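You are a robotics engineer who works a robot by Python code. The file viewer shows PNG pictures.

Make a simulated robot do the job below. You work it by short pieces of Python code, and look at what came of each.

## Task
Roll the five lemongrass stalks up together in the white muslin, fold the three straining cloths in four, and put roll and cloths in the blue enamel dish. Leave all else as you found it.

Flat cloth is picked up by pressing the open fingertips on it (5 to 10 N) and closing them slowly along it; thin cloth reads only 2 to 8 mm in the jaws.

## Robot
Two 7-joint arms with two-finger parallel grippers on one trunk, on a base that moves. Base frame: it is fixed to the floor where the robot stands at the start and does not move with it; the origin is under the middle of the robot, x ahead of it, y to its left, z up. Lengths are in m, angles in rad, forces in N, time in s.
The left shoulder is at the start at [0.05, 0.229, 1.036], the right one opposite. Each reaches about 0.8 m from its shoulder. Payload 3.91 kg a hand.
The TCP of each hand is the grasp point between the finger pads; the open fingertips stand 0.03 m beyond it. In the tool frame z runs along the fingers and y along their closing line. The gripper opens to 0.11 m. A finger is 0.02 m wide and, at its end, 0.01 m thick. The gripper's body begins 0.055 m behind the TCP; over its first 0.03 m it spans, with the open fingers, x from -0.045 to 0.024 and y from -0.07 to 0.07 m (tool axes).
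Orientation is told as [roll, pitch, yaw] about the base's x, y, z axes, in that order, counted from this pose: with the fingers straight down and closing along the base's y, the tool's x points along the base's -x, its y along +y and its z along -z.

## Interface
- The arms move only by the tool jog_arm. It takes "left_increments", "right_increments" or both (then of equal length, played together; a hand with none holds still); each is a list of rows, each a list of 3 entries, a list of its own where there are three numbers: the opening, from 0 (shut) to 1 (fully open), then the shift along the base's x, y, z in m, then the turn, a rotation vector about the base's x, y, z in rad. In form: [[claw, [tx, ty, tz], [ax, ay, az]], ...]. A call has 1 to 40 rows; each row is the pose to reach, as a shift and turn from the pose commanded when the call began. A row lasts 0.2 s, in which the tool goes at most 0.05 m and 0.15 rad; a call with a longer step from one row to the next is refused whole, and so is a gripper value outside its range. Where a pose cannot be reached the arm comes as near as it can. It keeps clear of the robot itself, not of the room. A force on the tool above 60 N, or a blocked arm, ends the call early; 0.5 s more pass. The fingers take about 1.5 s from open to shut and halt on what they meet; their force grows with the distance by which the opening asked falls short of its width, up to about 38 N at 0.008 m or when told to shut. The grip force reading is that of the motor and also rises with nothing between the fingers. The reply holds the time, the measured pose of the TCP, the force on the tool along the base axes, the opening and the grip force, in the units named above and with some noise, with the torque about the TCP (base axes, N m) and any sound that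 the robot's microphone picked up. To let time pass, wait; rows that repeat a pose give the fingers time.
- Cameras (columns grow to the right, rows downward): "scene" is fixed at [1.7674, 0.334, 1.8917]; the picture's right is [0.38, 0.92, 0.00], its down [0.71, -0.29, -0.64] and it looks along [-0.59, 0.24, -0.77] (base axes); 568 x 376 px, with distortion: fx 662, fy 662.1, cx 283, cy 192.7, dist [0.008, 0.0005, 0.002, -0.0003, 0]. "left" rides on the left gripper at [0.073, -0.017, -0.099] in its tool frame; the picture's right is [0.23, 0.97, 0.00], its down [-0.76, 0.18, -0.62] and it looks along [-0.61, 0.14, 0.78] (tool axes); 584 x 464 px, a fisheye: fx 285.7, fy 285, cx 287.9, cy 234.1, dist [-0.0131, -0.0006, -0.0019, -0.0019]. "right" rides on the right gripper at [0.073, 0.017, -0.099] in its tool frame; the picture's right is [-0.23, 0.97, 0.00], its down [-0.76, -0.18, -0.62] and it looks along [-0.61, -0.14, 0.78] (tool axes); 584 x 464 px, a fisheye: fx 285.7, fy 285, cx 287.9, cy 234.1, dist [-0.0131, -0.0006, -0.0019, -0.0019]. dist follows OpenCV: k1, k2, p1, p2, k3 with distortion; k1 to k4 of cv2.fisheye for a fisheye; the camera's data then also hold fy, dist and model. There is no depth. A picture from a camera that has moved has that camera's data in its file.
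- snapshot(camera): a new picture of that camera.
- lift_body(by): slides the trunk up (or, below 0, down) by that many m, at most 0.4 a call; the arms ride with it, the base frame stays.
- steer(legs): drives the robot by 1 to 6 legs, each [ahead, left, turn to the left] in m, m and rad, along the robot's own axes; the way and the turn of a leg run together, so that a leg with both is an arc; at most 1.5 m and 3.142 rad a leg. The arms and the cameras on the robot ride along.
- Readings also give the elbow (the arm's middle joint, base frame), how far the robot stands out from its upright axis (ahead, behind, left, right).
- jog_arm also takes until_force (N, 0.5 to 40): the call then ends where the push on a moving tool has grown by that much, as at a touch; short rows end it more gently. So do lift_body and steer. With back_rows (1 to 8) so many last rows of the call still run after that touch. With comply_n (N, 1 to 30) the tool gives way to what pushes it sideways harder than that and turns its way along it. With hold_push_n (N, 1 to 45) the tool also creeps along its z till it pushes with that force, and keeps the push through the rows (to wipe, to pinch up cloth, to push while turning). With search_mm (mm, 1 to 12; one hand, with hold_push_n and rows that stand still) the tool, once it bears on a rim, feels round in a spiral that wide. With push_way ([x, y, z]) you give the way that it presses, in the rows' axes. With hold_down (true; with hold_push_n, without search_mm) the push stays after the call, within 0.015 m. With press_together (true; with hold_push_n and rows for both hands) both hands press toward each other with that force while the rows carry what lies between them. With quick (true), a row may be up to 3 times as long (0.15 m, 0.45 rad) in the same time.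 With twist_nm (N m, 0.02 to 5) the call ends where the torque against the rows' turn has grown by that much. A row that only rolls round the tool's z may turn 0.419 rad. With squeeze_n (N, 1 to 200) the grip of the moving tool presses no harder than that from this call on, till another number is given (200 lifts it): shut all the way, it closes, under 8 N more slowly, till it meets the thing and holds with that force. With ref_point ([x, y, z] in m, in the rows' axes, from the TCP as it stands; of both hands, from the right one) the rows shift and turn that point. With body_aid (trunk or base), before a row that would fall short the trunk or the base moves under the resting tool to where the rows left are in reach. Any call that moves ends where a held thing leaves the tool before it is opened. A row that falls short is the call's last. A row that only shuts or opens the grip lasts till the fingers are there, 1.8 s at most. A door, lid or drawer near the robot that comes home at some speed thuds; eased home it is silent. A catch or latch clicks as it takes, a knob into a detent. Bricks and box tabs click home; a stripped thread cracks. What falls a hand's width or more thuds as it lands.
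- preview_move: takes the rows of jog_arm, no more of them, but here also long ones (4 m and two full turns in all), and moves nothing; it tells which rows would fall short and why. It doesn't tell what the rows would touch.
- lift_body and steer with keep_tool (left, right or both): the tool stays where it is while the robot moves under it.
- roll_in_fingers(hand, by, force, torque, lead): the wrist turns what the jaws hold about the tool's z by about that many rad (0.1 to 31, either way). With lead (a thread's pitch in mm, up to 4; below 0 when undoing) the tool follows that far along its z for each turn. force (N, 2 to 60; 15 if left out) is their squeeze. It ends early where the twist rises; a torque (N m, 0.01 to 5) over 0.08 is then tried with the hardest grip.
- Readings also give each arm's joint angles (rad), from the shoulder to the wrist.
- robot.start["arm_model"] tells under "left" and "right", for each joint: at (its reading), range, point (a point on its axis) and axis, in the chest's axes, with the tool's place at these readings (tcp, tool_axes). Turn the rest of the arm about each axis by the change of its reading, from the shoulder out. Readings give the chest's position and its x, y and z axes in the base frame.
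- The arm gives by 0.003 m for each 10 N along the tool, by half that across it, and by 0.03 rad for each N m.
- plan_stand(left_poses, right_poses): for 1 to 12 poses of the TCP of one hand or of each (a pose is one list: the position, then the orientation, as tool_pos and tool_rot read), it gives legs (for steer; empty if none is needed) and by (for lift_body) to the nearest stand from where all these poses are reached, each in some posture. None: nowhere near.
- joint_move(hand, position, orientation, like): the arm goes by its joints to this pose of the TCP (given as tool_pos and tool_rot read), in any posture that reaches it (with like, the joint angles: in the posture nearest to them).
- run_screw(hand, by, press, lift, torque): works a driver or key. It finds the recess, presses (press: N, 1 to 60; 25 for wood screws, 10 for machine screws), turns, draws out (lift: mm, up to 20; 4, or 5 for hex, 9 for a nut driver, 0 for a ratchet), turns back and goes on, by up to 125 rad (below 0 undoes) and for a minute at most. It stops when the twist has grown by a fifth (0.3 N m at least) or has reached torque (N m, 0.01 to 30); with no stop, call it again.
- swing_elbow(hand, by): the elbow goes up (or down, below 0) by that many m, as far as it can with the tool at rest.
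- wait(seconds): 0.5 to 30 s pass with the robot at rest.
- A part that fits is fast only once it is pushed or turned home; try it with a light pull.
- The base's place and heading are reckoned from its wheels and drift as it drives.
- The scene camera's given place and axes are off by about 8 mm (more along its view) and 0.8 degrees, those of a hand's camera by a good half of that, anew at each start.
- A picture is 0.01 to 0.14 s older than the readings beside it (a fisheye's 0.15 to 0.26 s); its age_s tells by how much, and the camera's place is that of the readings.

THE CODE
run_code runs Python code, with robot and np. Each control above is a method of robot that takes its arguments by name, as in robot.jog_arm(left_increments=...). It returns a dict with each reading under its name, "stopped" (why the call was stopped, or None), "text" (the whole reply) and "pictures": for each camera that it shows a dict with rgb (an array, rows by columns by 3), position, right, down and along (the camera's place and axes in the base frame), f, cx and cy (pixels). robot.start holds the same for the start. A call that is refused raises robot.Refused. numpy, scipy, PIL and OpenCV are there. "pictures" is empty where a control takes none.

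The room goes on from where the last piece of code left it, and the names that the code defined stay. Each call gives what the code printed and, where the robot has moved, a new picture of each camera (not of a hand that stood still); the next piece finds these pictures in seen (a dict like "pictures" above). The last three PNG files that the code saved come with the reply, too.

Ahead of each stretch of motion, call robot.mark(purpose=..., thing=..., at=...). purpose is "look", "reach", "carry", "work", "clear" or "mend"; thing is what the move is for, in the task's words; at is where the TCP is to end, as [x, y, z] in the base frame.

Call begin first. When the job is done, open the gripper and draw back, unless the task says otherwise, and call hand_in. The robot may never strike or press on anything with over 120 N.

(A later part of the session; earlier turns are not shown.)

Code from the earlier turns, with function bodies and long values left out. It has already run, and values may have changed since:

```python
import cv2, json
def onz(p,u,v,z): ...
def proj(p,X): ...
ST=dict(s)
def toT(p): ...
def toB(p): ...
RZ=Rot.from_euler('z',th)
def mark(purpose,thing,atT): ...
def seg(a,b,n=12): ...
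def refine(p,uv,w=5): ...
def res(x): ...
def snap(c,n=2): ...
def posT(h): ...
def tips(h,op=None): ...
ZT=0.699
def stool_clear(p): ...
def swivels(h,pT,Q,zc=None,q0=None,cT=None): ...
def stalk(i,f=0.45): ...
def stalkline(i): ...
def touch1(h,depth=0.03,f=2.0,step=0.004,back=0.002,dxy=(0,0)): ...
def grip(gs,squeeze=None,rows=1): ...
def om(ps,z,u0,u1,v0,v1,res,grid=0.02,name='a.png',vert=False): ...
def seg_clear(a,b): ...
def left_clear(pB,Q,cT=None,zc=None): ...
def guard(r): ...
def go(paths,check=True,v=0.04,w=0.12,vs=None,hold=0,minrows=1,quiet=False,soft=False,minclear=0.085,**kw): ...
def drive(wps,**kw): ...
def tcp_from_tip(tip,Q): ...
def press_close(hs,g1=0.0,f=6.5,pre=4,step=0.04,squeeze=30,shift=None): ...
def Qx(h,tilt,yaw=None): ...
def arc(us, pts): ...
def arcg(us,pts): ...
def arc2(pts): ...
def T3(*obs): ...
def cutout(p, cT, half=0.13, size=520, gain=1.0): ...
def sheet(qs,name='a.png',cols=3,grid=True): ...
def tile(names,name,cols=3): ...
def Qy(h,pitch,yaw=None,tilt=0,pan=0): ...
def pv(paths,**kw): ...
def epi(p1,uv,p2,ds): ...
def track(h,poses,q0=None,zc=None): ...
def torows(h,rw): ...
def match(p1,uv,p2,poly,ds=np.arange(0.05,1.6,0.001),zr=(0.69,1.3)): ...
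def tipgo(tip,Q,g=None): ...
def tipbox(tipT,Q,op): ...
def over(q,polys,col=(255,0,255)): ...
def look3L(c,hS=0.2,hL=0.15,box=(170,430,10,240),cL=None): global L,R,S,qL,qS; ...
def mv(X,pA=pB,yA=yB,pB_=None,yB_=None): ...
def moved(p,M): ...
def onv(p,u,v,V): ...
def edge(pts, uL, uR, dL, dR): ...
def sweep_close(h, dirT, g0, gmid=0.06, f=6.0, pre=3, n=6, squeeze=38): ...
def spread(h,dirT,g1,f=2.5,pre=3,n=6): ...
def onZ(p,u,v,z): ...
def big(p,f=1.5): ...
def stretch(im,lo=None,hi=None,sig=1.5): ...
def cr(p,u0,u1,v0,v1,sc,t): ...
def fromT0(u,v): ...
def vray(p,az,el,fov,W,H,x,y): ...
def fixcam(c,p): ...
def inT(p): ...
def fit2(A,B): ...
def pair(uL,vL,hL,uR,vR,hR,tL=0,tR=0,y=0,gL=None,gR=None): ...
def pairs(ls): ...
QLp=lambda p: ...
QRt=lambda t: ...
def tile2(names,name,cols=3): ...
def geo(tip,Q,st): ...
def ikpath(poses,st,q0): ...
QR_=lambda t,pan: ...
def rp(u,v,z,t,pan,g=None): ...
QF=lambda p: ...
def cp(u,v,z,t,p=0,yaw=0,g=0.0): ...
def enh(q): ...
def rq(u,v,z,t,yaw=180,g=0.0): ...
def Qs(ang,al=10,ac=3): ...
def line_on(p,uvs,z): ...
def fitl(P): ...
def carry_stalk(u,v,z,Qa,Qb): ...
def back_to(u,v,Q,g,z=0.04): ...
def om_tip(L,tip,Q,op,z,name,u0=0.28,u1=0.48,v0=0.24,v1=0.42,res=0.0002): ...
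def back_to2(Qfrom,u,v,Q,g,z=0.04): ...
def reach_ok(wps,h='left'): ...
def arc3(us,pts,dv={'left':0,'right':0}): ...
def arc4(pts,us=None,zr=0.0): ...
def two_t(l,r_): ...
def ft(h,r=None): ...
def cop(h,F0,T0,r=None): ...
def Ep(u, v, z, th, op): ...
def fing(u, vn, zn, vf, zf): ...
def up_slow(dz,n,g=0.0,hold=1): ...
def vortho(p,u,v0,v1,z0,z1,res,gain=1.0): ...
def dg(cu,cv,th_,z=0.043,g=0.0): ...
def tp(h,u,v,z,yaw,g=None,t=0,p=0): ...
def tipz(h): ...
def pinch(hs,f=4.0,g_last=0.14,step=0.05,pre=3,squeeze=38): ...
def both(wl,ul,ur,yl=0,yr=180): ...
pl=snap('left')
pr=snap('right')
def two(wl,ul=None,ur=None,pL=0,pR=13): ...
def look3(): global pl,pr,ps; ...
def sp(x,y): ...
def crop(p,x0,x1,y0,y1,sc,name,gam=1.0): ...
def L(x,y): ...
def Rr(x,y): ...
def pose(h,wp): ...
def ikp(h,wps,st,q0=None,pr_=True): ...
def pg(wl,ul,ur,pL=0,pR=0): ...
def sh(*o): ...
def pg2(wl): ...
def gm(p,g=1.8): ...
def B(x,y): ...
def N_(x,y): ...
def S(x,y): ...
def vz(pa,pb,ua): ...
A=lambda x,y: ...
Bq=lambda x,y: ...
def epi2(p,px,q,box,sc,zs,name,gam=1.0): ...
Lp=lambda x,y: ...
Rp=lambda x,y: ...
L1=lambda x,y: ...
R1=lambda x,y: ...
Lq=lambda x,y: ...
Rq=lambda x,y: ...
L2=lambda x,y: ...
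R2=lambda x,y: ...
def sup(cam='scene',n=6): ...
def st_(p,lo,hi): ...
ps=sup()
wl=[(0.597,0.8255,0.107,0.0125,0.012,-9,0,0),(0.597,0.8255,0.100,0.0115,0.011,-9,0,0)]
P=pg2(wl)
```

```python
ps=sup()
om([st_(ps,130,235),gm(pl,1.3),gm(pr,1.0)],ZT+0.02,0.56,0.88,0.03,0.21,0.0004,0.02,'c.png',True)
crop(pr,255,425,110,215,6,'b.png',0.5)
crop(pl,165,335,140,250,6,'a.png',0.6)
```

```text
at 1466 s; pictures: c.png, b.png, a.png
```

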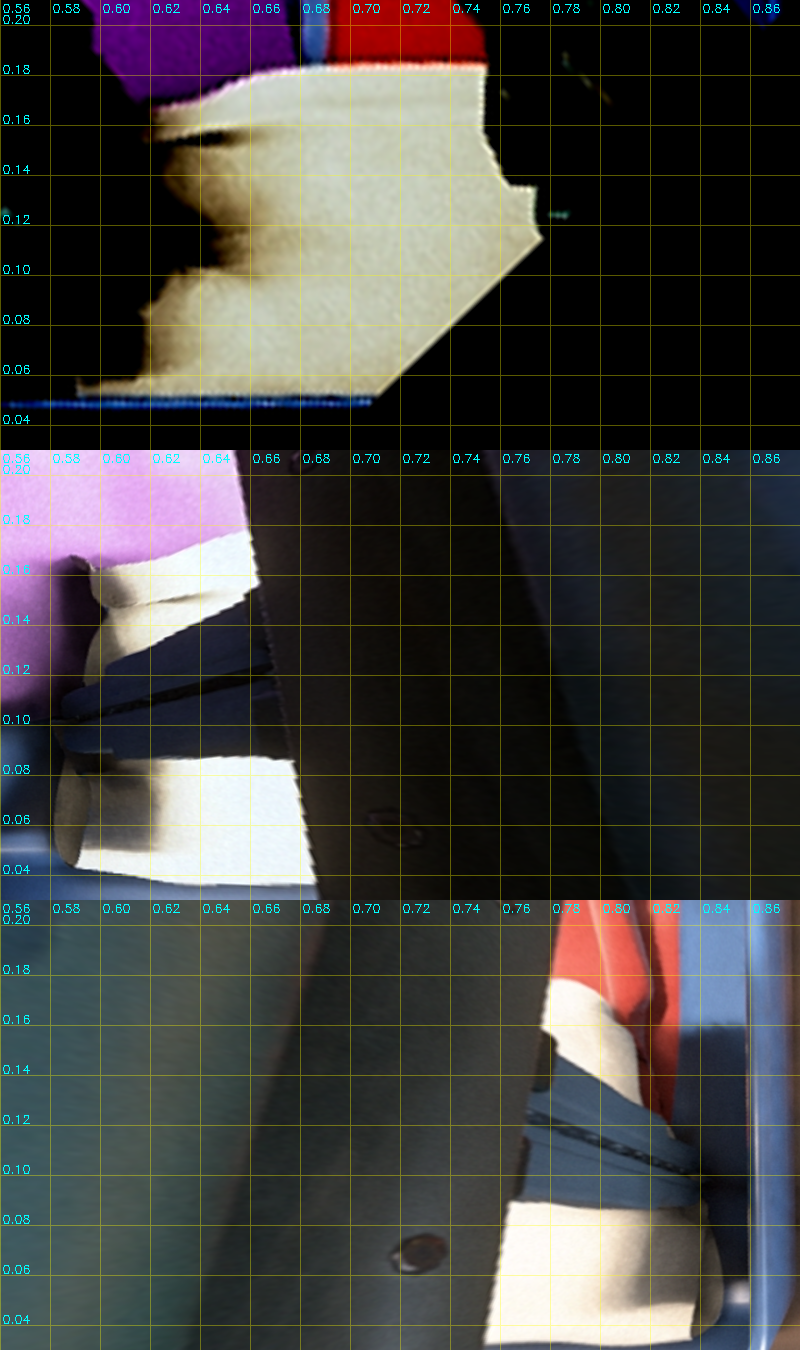

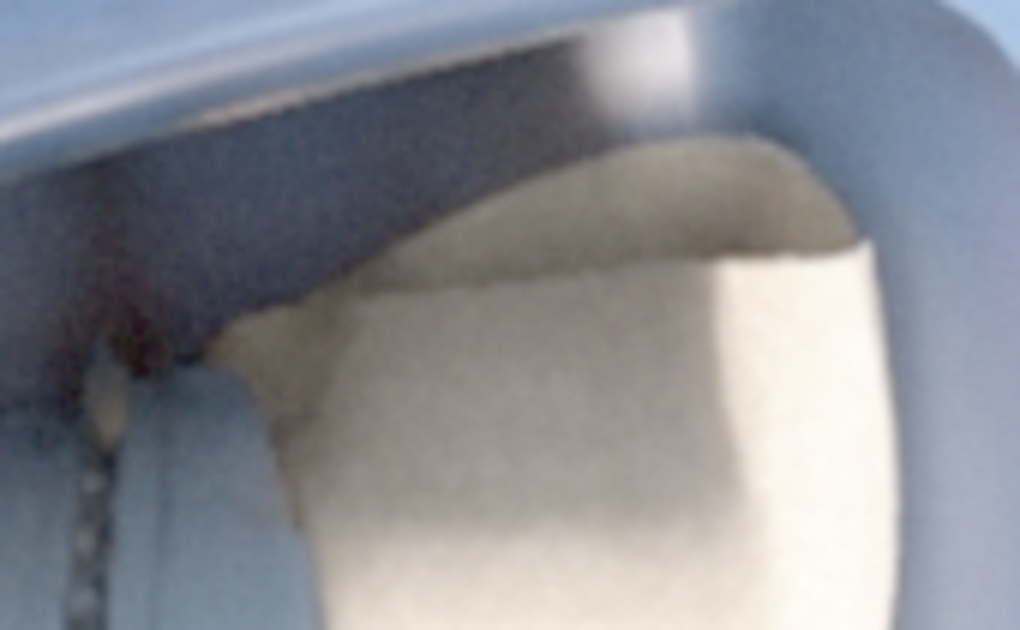

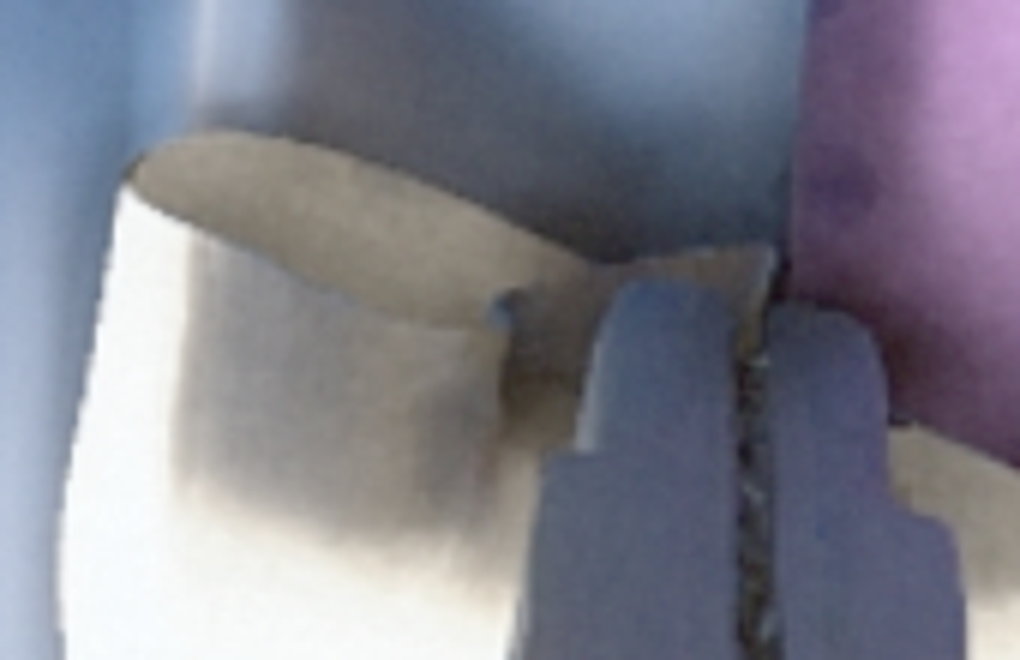

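```python
mark('clear','white muslin',[0.597,0.112,ZT+0.085])
r=go({'left':[tp('left',0.597,0.103,0.0185,0,0.08,-9,0)]},v=0.002,squeeze_n=200,quiet=True,soft=True)
r=go({'left':[tp('left',0.597,0.107,0.035,0,0.1,-7,0),tp('left',0.60,0.112,0.062,0,0.15,-3,0)]},v=0.012,quiet=True)
mark('reach','lemongrass stalks',[0.69,0.11,ZT+0.085])
P={'left':[tp('left',0.63,0.12,0.07,-45,0.35,12,0),tp('left',0.688,0.128,0.055,-90,0.6,25,0)]}
pv(P,v=0.02)
r=go(P,v=0.02)
look3()
```

```text
15 rows; clear 0.18651075047129106 | every row is in reach
t=1472.0 stopped=None
  left [0.688  0.1161 0.7819] [  0.1  24.9 -90.2] F [-0.2, -0.3, -1.0] open 0.0666 gf 0.1
  # stops so far: 2
  elbows [ 0.4184 -0.0962  0.978 ] [ 1.0271 -0.0918  0.9642]
at 1472 s; pictures: scene, left, m1.png, m2.png, m3.png
```

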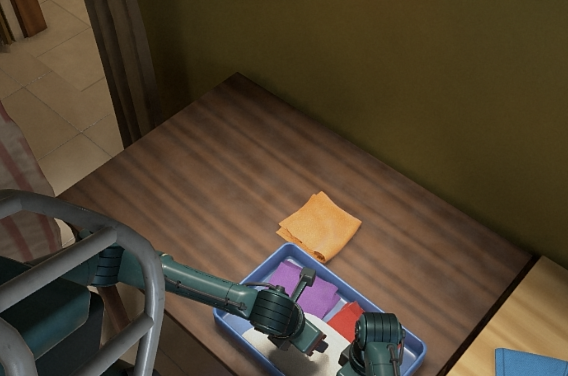

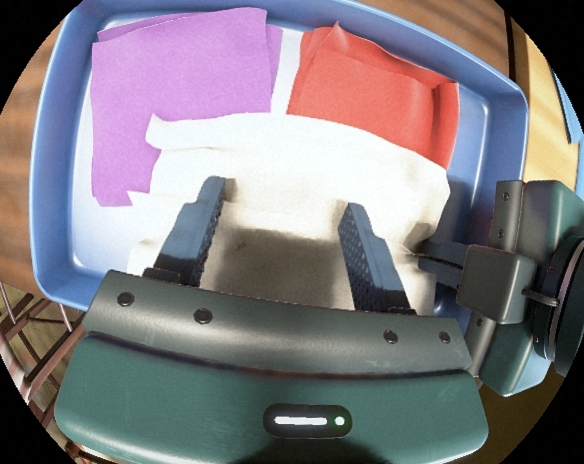

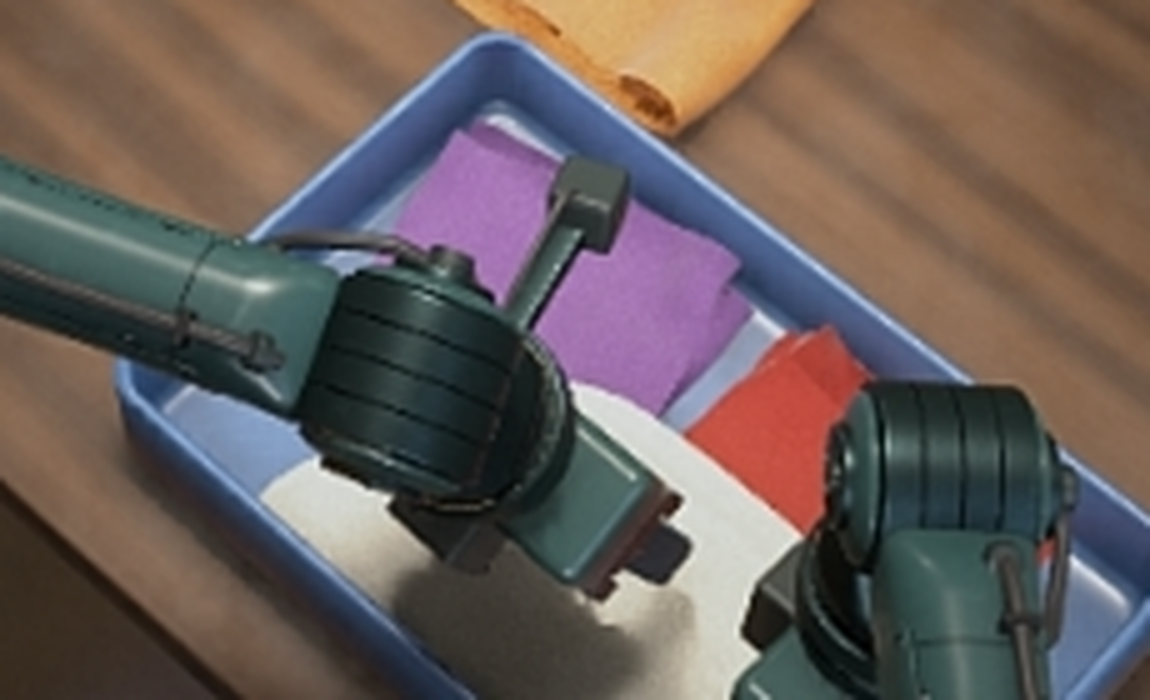

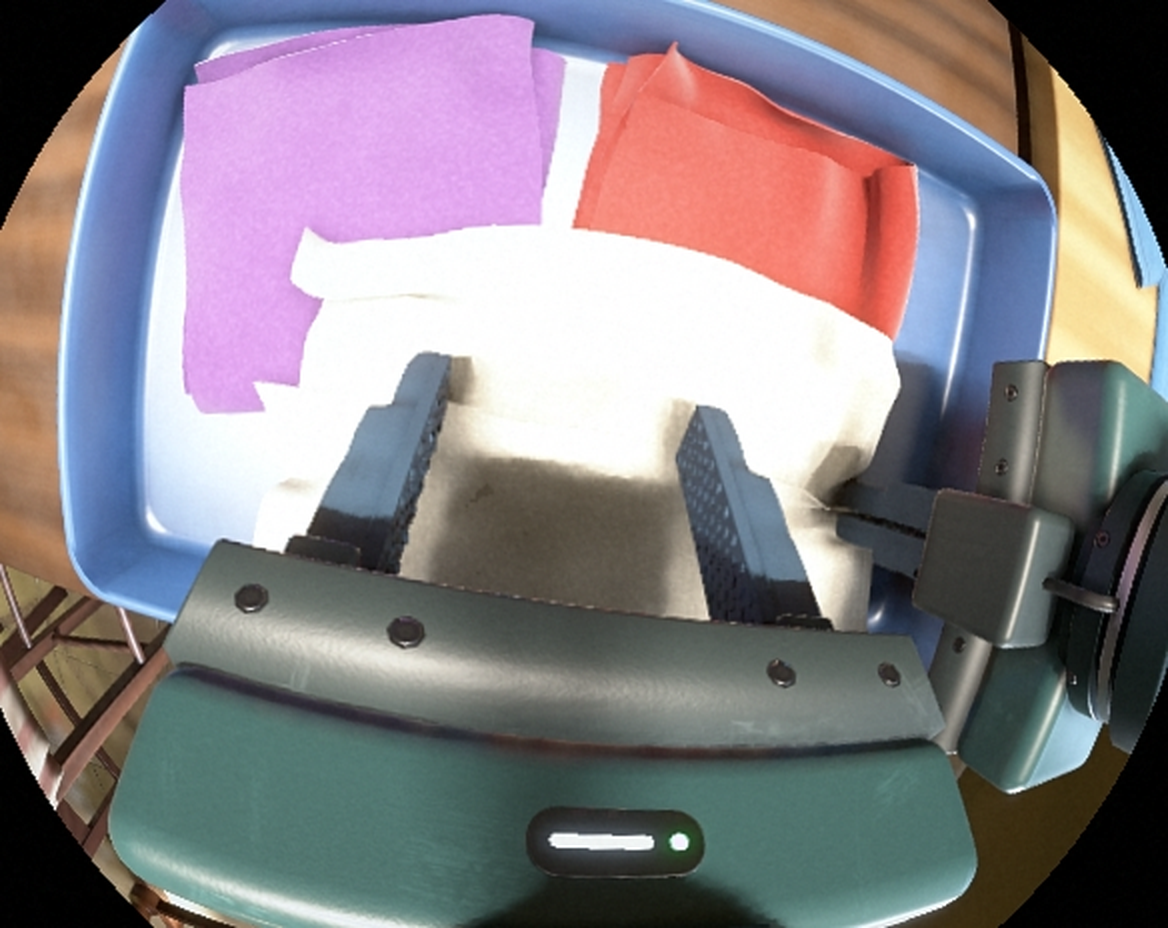

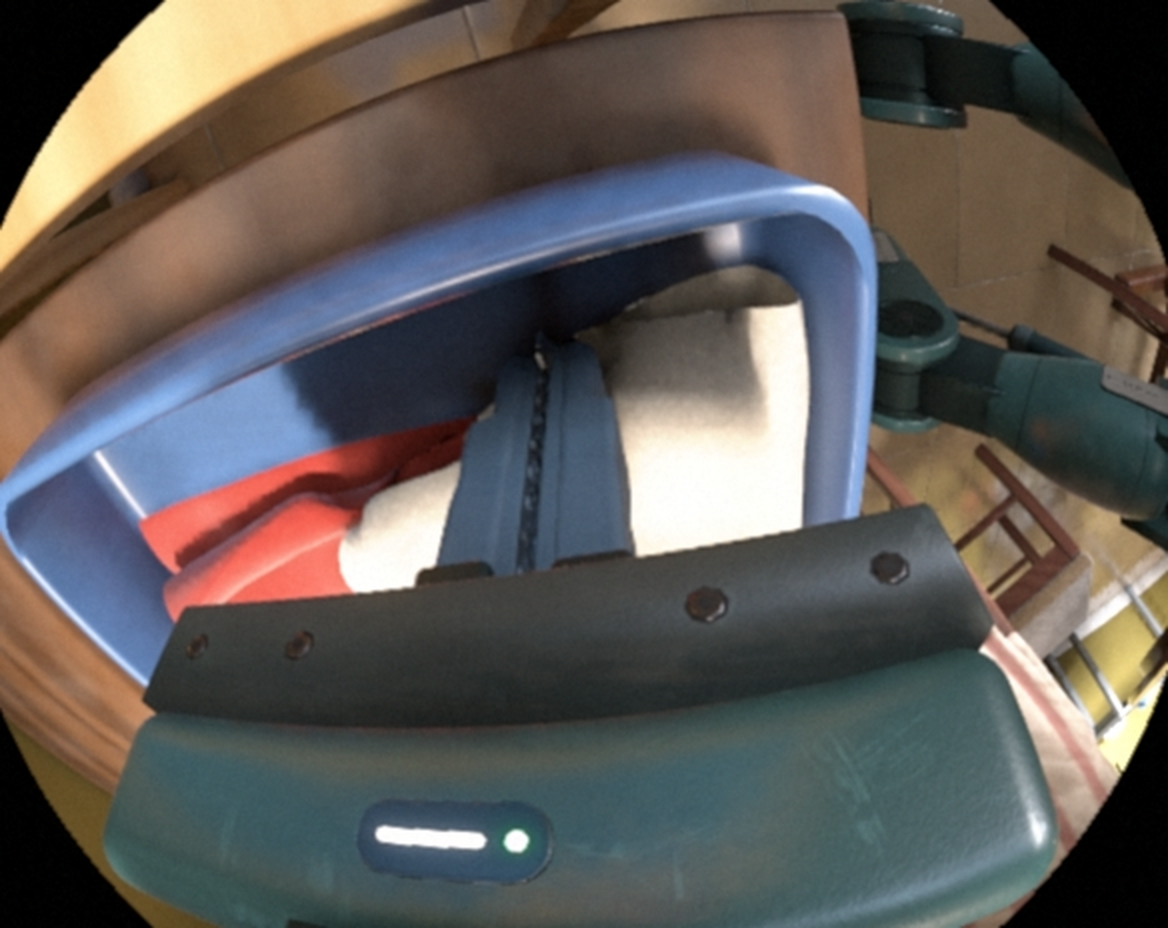

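```python
pl=sup('left',5)
om([st_(pl,190,255)],ZT+0.015,0.56,0.88,0.05,0.21,0.0003,0.02,'c.png',True)
crop(st_(pl,200,255),115,465,100,300,3,'a.png')
```

```text
at 1472 s; pictures: c.png, a.png
```

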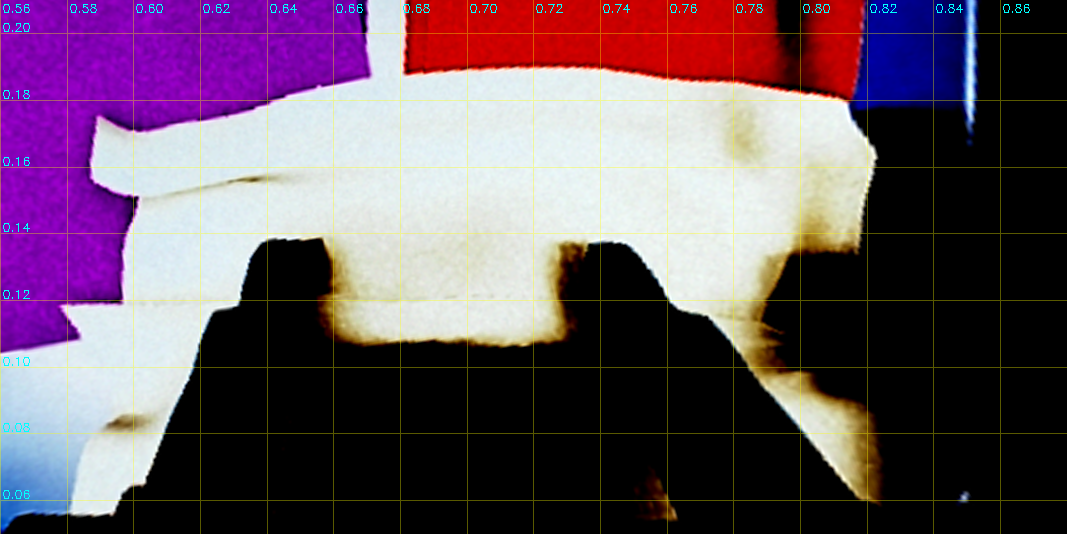

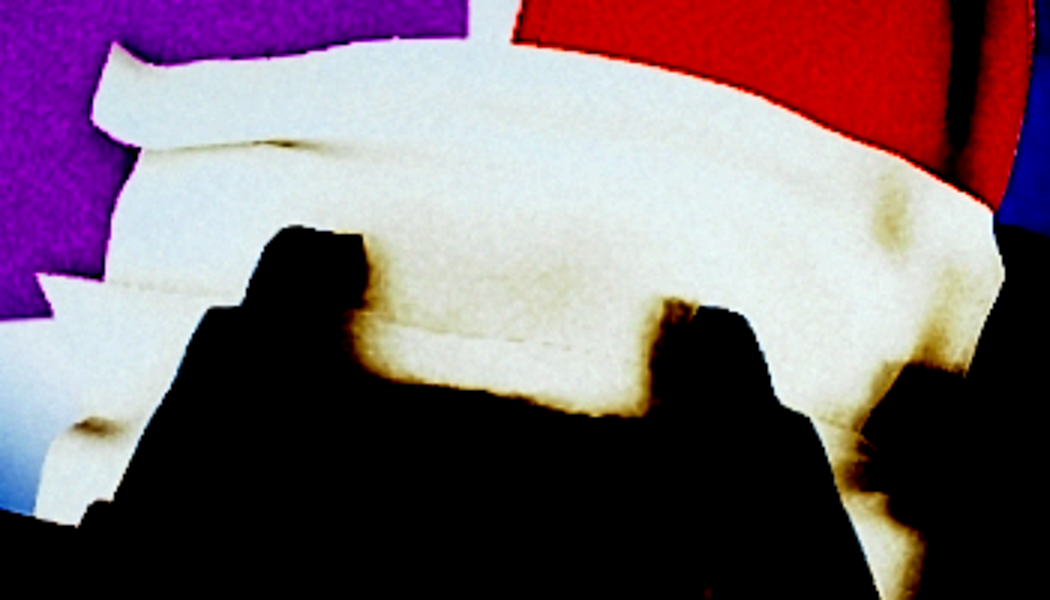

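```python
mark('work','white muslin',[0.688,0.093,ZT+0.045])
P={'left':[tp('left',0.688,0.125,0.033,-90,0.62,25,0)]}
r=go(P,v=0.012,quiet=True)
r=go({'left':[tp('left',0.688,0.123,0.019,-90,0.62,25,0)]},v=0.003,soft=True,until_force=1.5)
pl=sup('left',3)
crop(st_(pl,120,255),115,465,100,300,3,'a.png')
```

```text
t=1474.4 stopped=None
  left [0.6874 0.1112 0.7448] [  0.1  24.9 -90.3] F [0.0, -0.1, -0.8] open 0.0666 gf 0.0
  # stops so far: 2
  elbows [ 0.4234 -0.1047  0.9669] [ 1.0271 -0.0918  0.9642]
at 1474 s; pictures: scene, left, a.png
```

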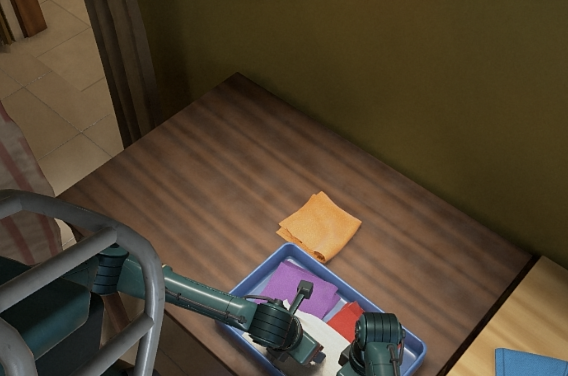

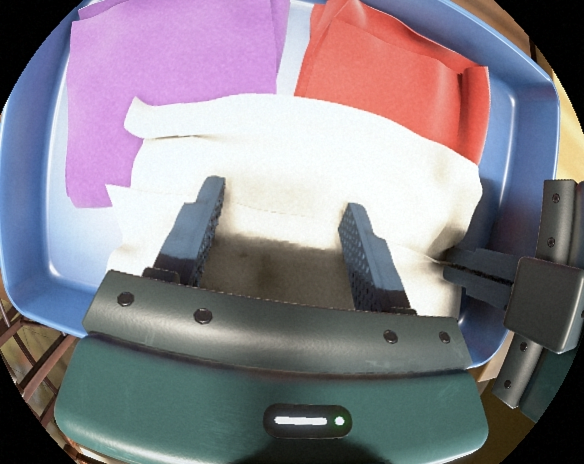

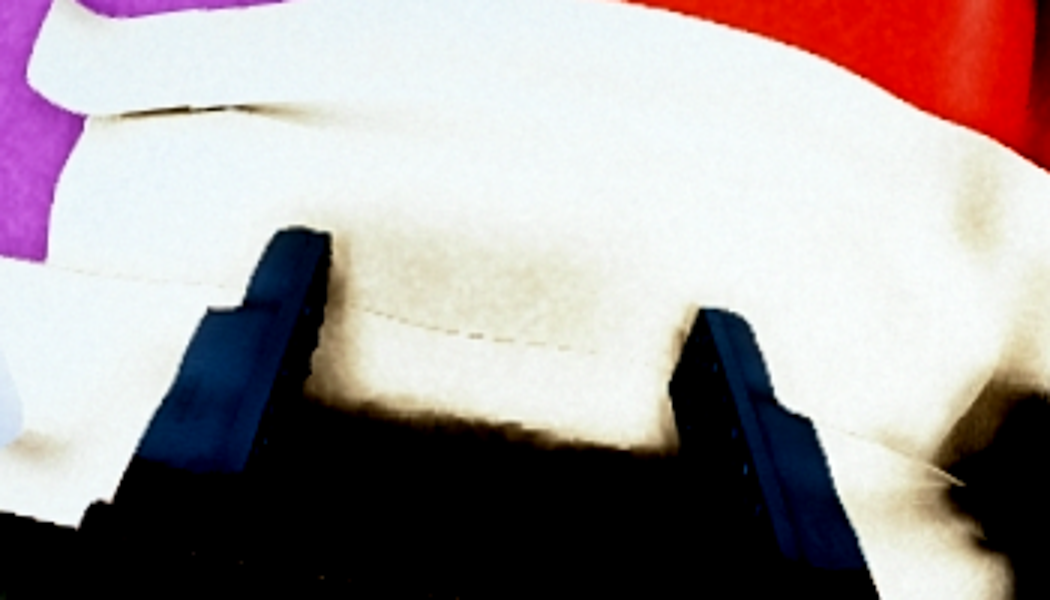

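```python
r=go({'left':[tp('left',0.688,0.121,0.0175,-90,0.62,25,0),tp('left',0.688,0.106,0.0165,-90,0.62,25,0)]},v=0.003,soft=True,until_force=2.2)
print(RZ.inv().apply(ST['left_ft_force']))
pl=sup('left',3)
crop(st_(pl,120,255),85,485,80,320,3,'a.png')
```

```text
t=1476.4 stopped=None
  left [0.6882 0.0934 0.7434] [  0.1  25.  -89.8] F [-1.1, 0.7, -0.8] open 0.0666 gf 0.0
  # stops so far: 2
  elbows [ 0.4184 -0.1112  0.9628] [ 1.0271 -0.0918  0.9642]
[-0.4819  1.2115 -0.8   ]
at 1479 s; pictures: scene, left, a.png
```

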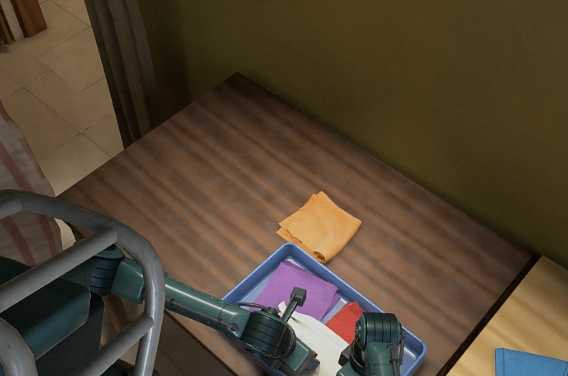

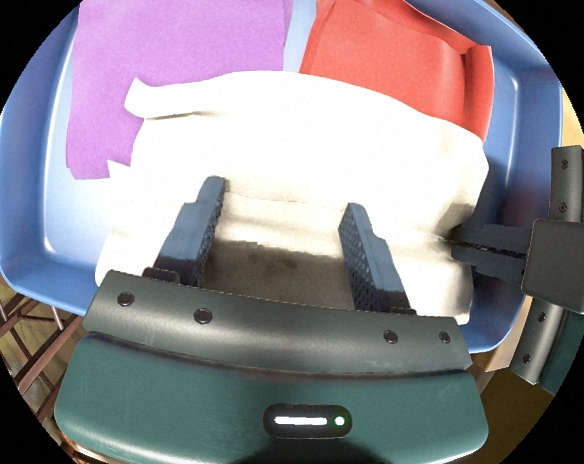

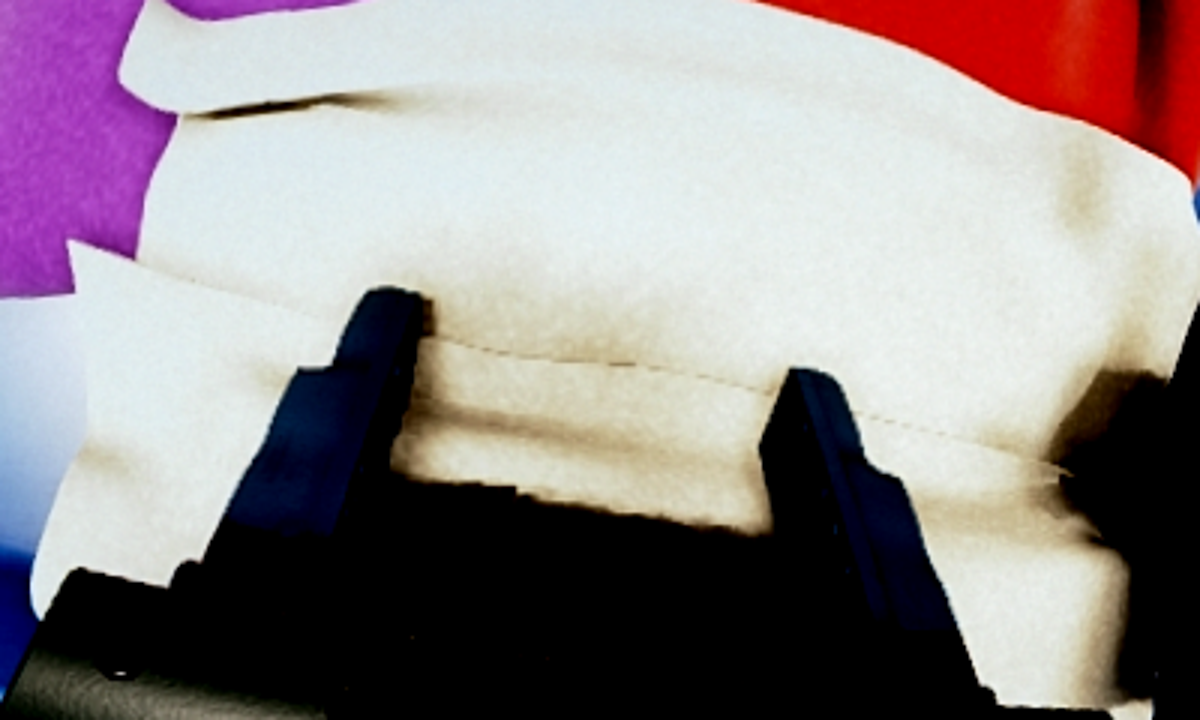

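```python
mark('reach','white muslin',[0.77,0.19,ZT+0.08])
r=go({'right':[tp('right',0.8255,0.103,0.013,180,0.08,-9,0)]},v=0.002,squeeze_n=200,quiet=True,soft=True)
P={'right':[tp('right',0.826,0.108,0.035,180,0.1,-8,2),tp('right',0.824,0.125,0.058,180,0.15,-7,5),tp('right',0.80,0.175,0.062,180,0.22,-5,10),tp('right',0.768,0.188,0.052,180,0.25,-5,10)]}
pv(P,v=0.015)
r=go(P,v=0.015)
look3()
```

```text
11 rows; clear None | every row is in reach
t=1482.4 stopped=None
  right [0.7734 0.1905 0.7806] [  5.2 -10.  178.9] F [1.0, 0.3, 0.2] open 0.0277 gf 0.2
  # stops so far: 2
  elbows [ 0.4193 -0.1117  0.963 ] [ 0.9611 -0.0517  1.0109]
at 1482 s; pictures: scene, right, m1.png, m2.png, m3.png
```

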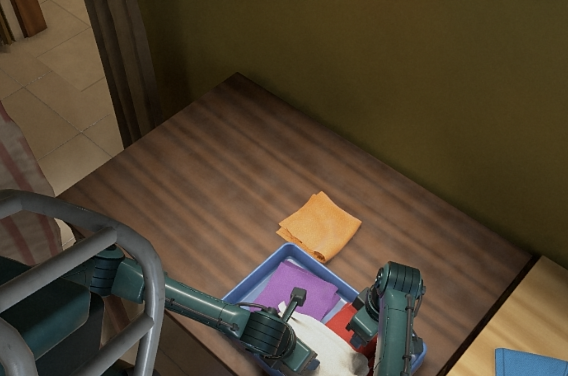

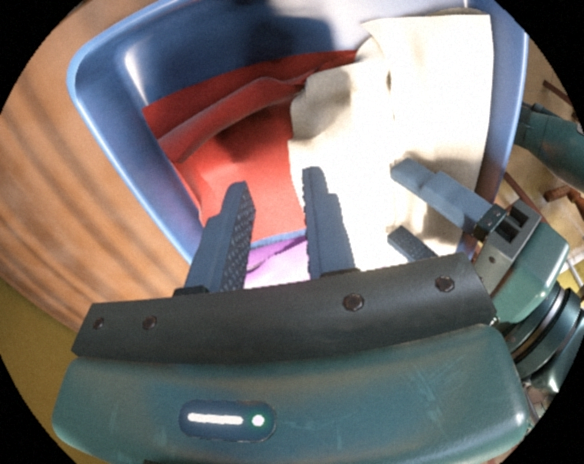

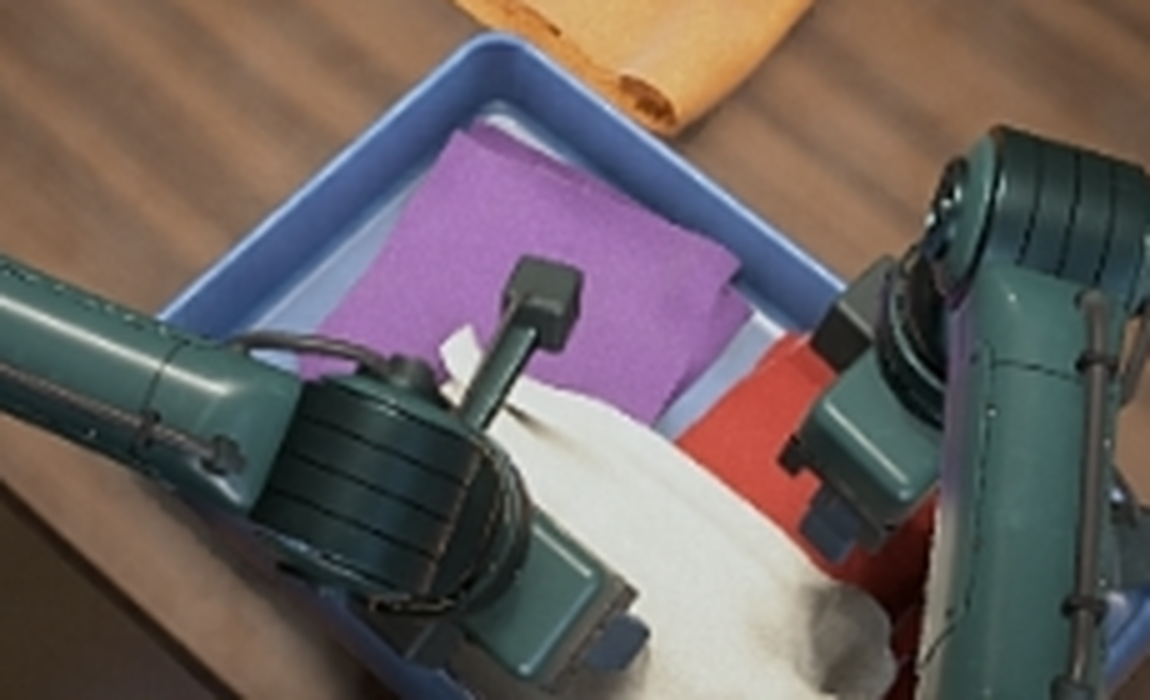

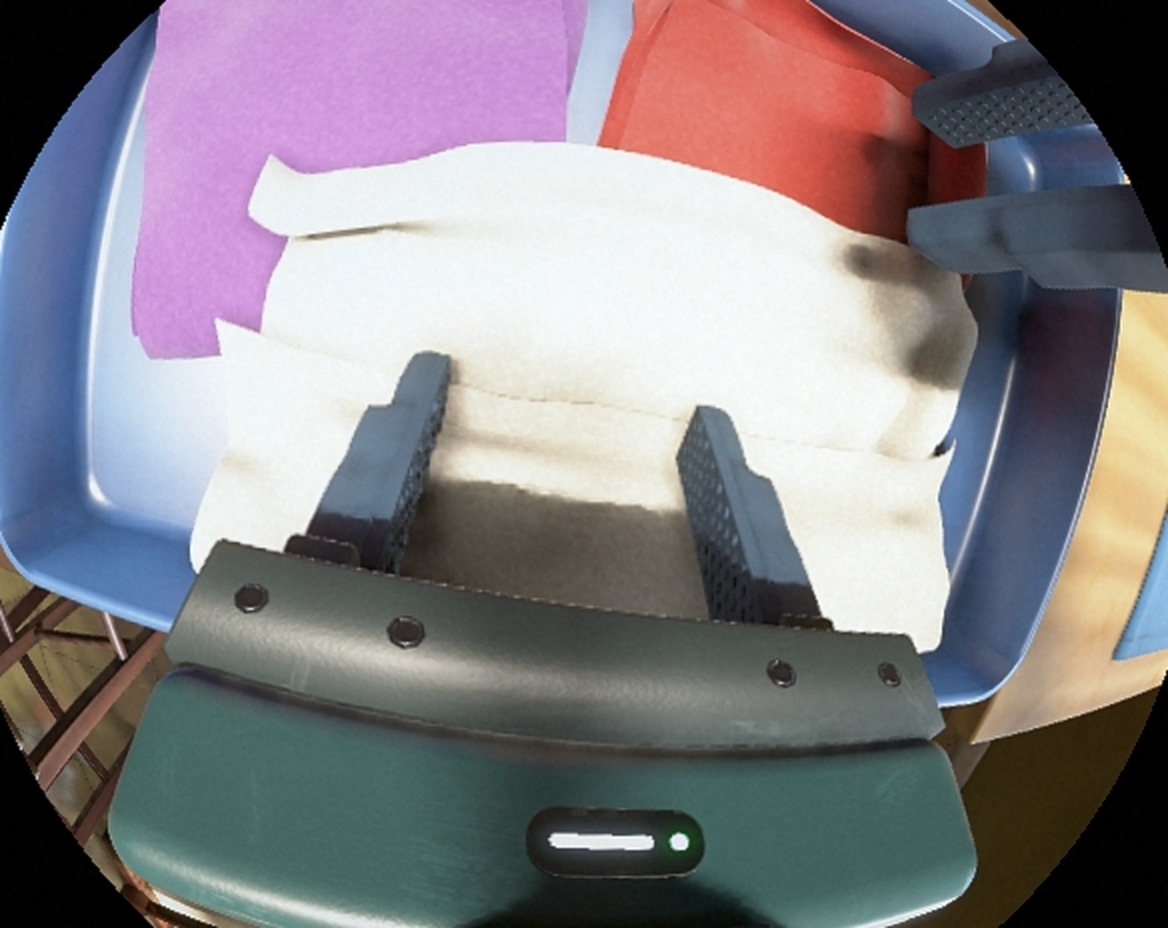

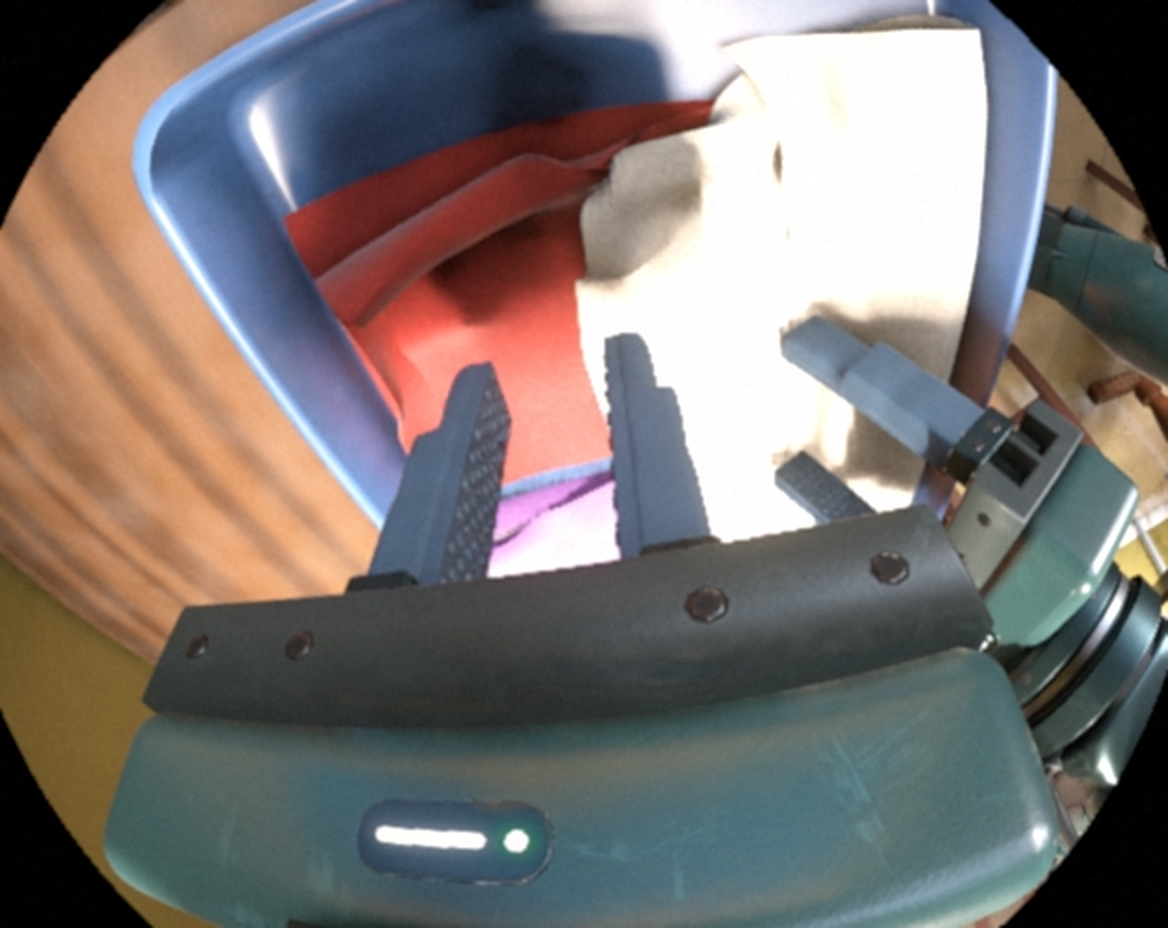

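```python
pl=sup('left',3); pr=sup('right',3); ps=sup('scene',4)
def hemv(p,z,us,v0=0.15,v1=0.22):
    out=[]
    for u in us:
        vs_=np.arange(v0,v1,0.0002); X=np.array([toB(np.array([u,v,ZT+z])) for v in vs_]); uv=proj(p,X)
        c=cv2.remap(p['rgb'],uv[:,0].astype(np.float32)[None],uv[:,1].astype(np.float32)[None],cv2.INTER_LINEAR)[0].astype(float)
        g=c[:,1]/np.maximum(c[:,0],1); idx=np.where((g[:-1]>0.72)&(g[1:]<=0.72))[0]
        out.append(vs_[idx[0]] if len(idx) else np.nan)
    return np.array(out)
us=[0.71,0.73,0.745,0.76,0.77,0.78,0.79]
for z in (0.01,0.015,0.02,0.025,0.03):
    print(z,'L',hemv(pl,z,us).round(4),'\n      R',hemv(pr,z,us).round(4),'\n      S',hemv(ps,z,us).round(4))
crop(gm(pr,1.2),245,405,40,220,6,'a.png')
print(sh((pr,290.5,140),(pl,422,115.5)))
```

```text
0.01 L [0.1864 0.187  0.186  0.184  0.1842 0.186  0.2018] 
      R [0.1788 0.1806 0.1796 0.1774 0.1758 0.1704 0.1698] 
      S [0.185  0.1852 0.1854 0.1834 0.1828 0.1858 0.1874]
0.015 L [0.1846 0.185  0.1838 0.182  0.183  0.1846 0.2016] 
      R [0.1782 0.1808 0.18   0.1778 0.1762 0.1708 0.17  ] 
      S [0.1826 0.183  0.1832 0.1816 0.1806 0.1832 0.1852]
0.02 L [0.1826 0.183  0.1818 0.1802 0.1818 0.1828 0.2012] 
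      R [0.177  0.1796 0.18   0.178  0.1764 0.1712 0.1704] 
      S [0.1806 0.1808 0.181  0.1796 0.1782 0.1802 0.183 ]
0.025 L [0.1808 0.181  0.1794 0.1788 0.1804 0.1954 0.2008] 
      R [0.1776 0.1792 0.18   0.1786 0.177  0.1752 0.1706] 
      S [0.1782 0.1786 0.1788 0.1778 0.176  0.1772 0.1806]
0.03 L [0.179  0.179  0.1772 0.1774 0.179  0.195  0.2004] 
      R [   nan 0.1784 0.18   0.179  0.1774 0.176  0.171 ] 
      S [0.1758 0.1762 0.1766 0.1756 0.1738 0.175  0.1782]
(array([0.7671, 0.1784]), 0.0057, array([0.0054, 0.0054]))
at 1482 s; pictures: a.png
```

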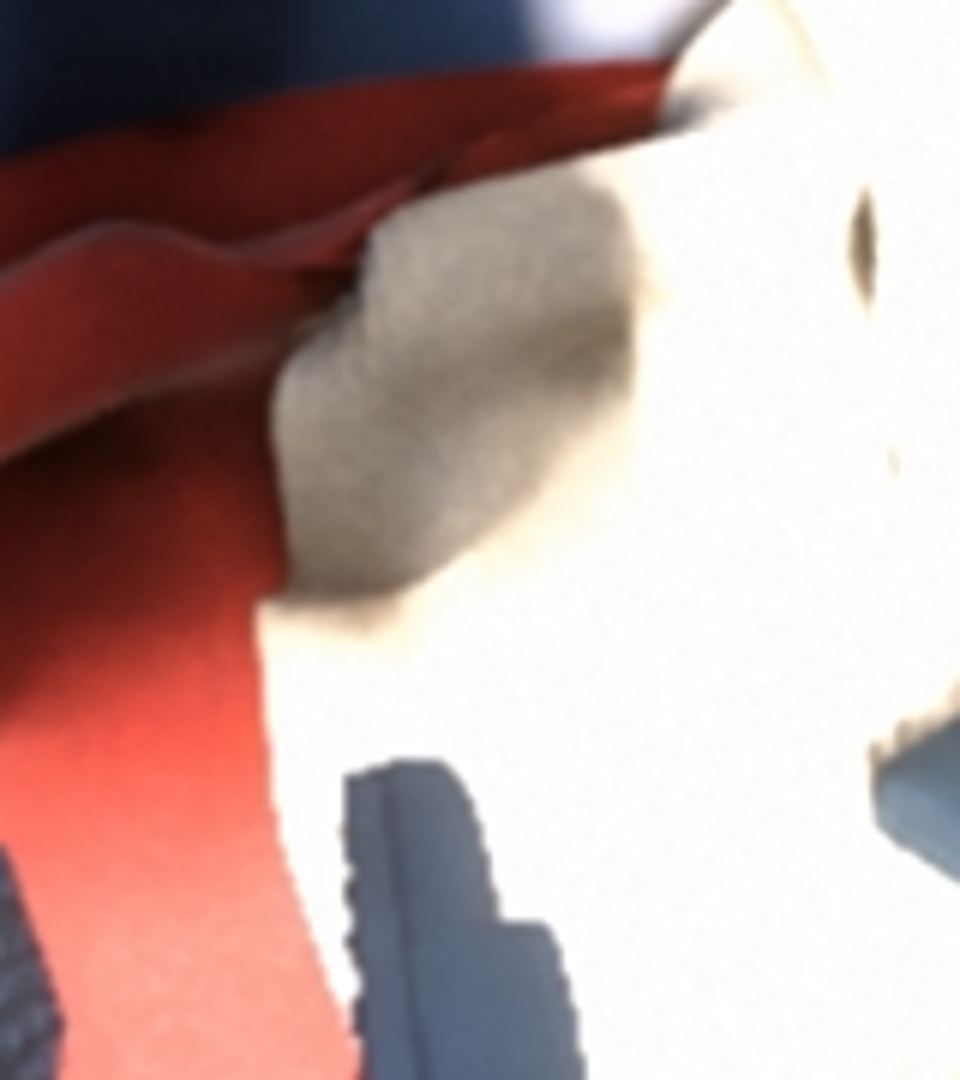

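```python
P={'right':[tp('right',0.765,0.180,0.035,180,0.22,-9,9),tp('right',0.765,0.178,0.021,180,0.22,-10,8)]}
pv(P,v=0.006)
r=go(P,v=0.006,soft=True)
pl=sup('left',2); pr=sup('right',2)
crop(gm(pr,1.2),185,385,90,270,5,'a.png')
crop(gm(pl,1.5),350,520,50,200,6,'b.png')
```

```text
7 rows; clear None | every row is in reach
t=1484.3 stopped=None
  right [0.7693 0.1832 0.749 ] [  9.8  -8.1 178.6] F [0.7, 0.2, 0.5] open 0.0246 gf 0.0
  # stops so far: 2
  elbows [ 0.4193 -0.1117  0.963 ] [ 0.9154 -0.0465  1.0309]
at 1484 s; pictures: scene, right, a.png, b.png
```

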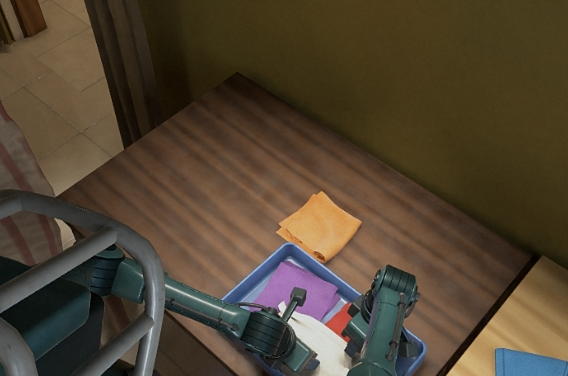

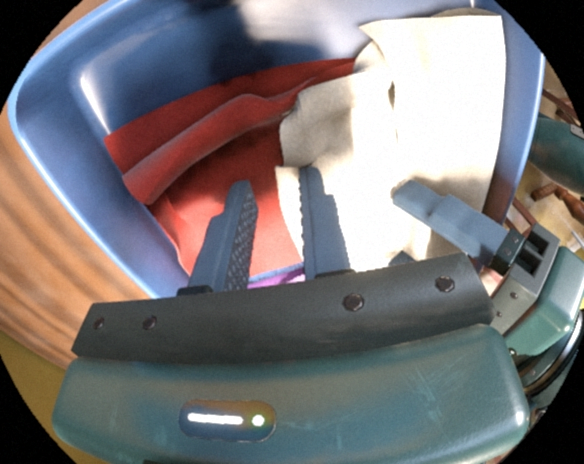

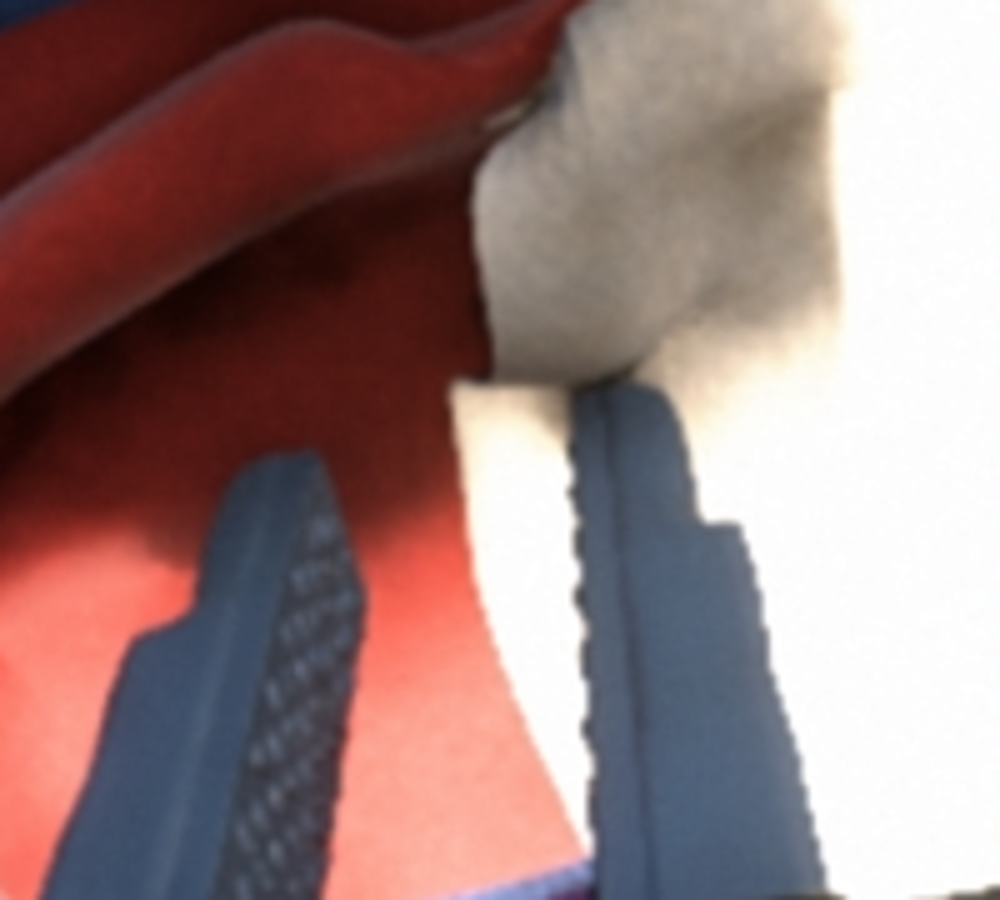

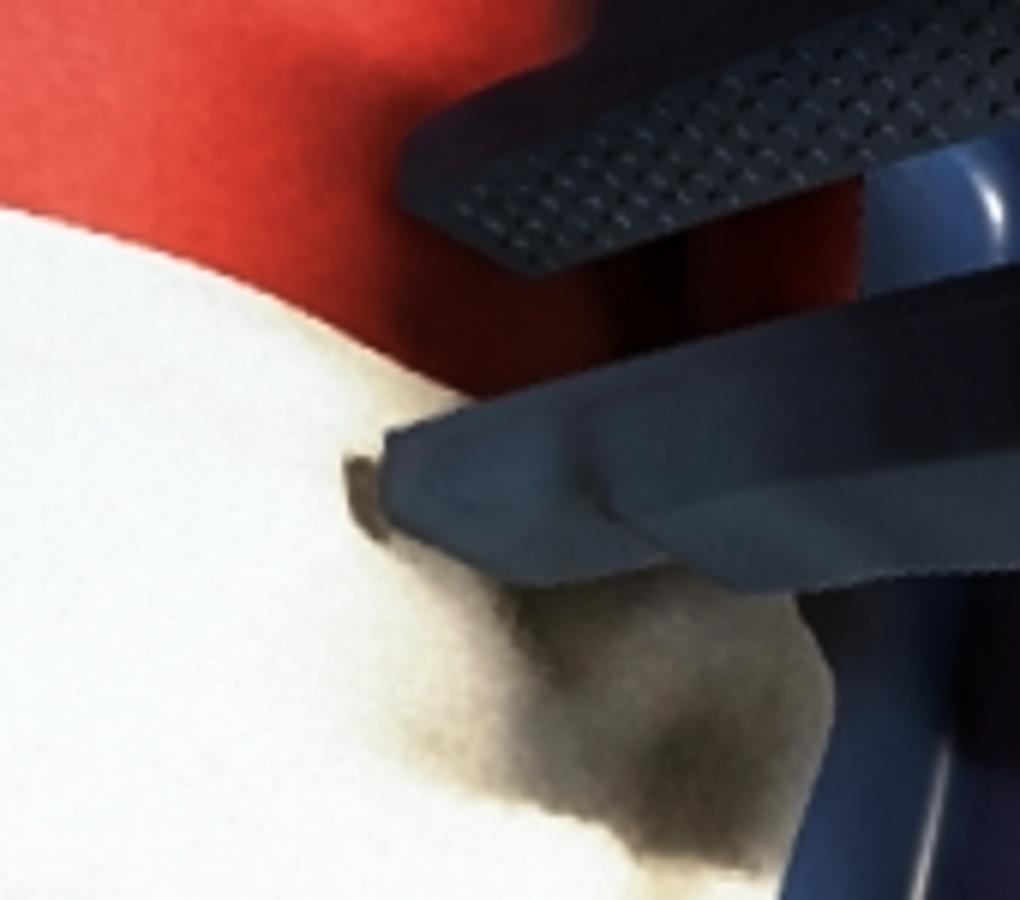

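```python
for z in (0.012,0.016,0.02,0.024,0.028):
    print(z,toT(onz(pr,275.5,166,ZT+z)).round(4),'L',hemv(pl,z,[0.72,0.735,0.75]).round(4),'R',hemv(pr,z,[0.72,0.735,0.75],0.168).round(4))
```

```text
0.012 [0.7747 0.1743 0.711 ] L [0.186  0.186  0.1846] R [0.1794 0.1796 0.1784]
0.016 [0.7772 0.1743 0.715 ] L [0.1844 0.1844 0.1828] R [0.179  0.1796 0.1786]
0.02 [0.7797 0.1744 0.719 ] L [0.183  0.1828 0.181 ] R [0.1782 0.182  0.1786]
0.024 [0.7822 0.1744 0.723 ] L [0.1814 0.181  0.1794] R [0.1778 0.1788 0.1788]
0.028 [0.7847 0.1744 0.727 ] L [0.18   0.1796 0.1776] R [0.1984 0.18   0.179 ]
at 1484 s; pictures: none, as the robot has not moved
```

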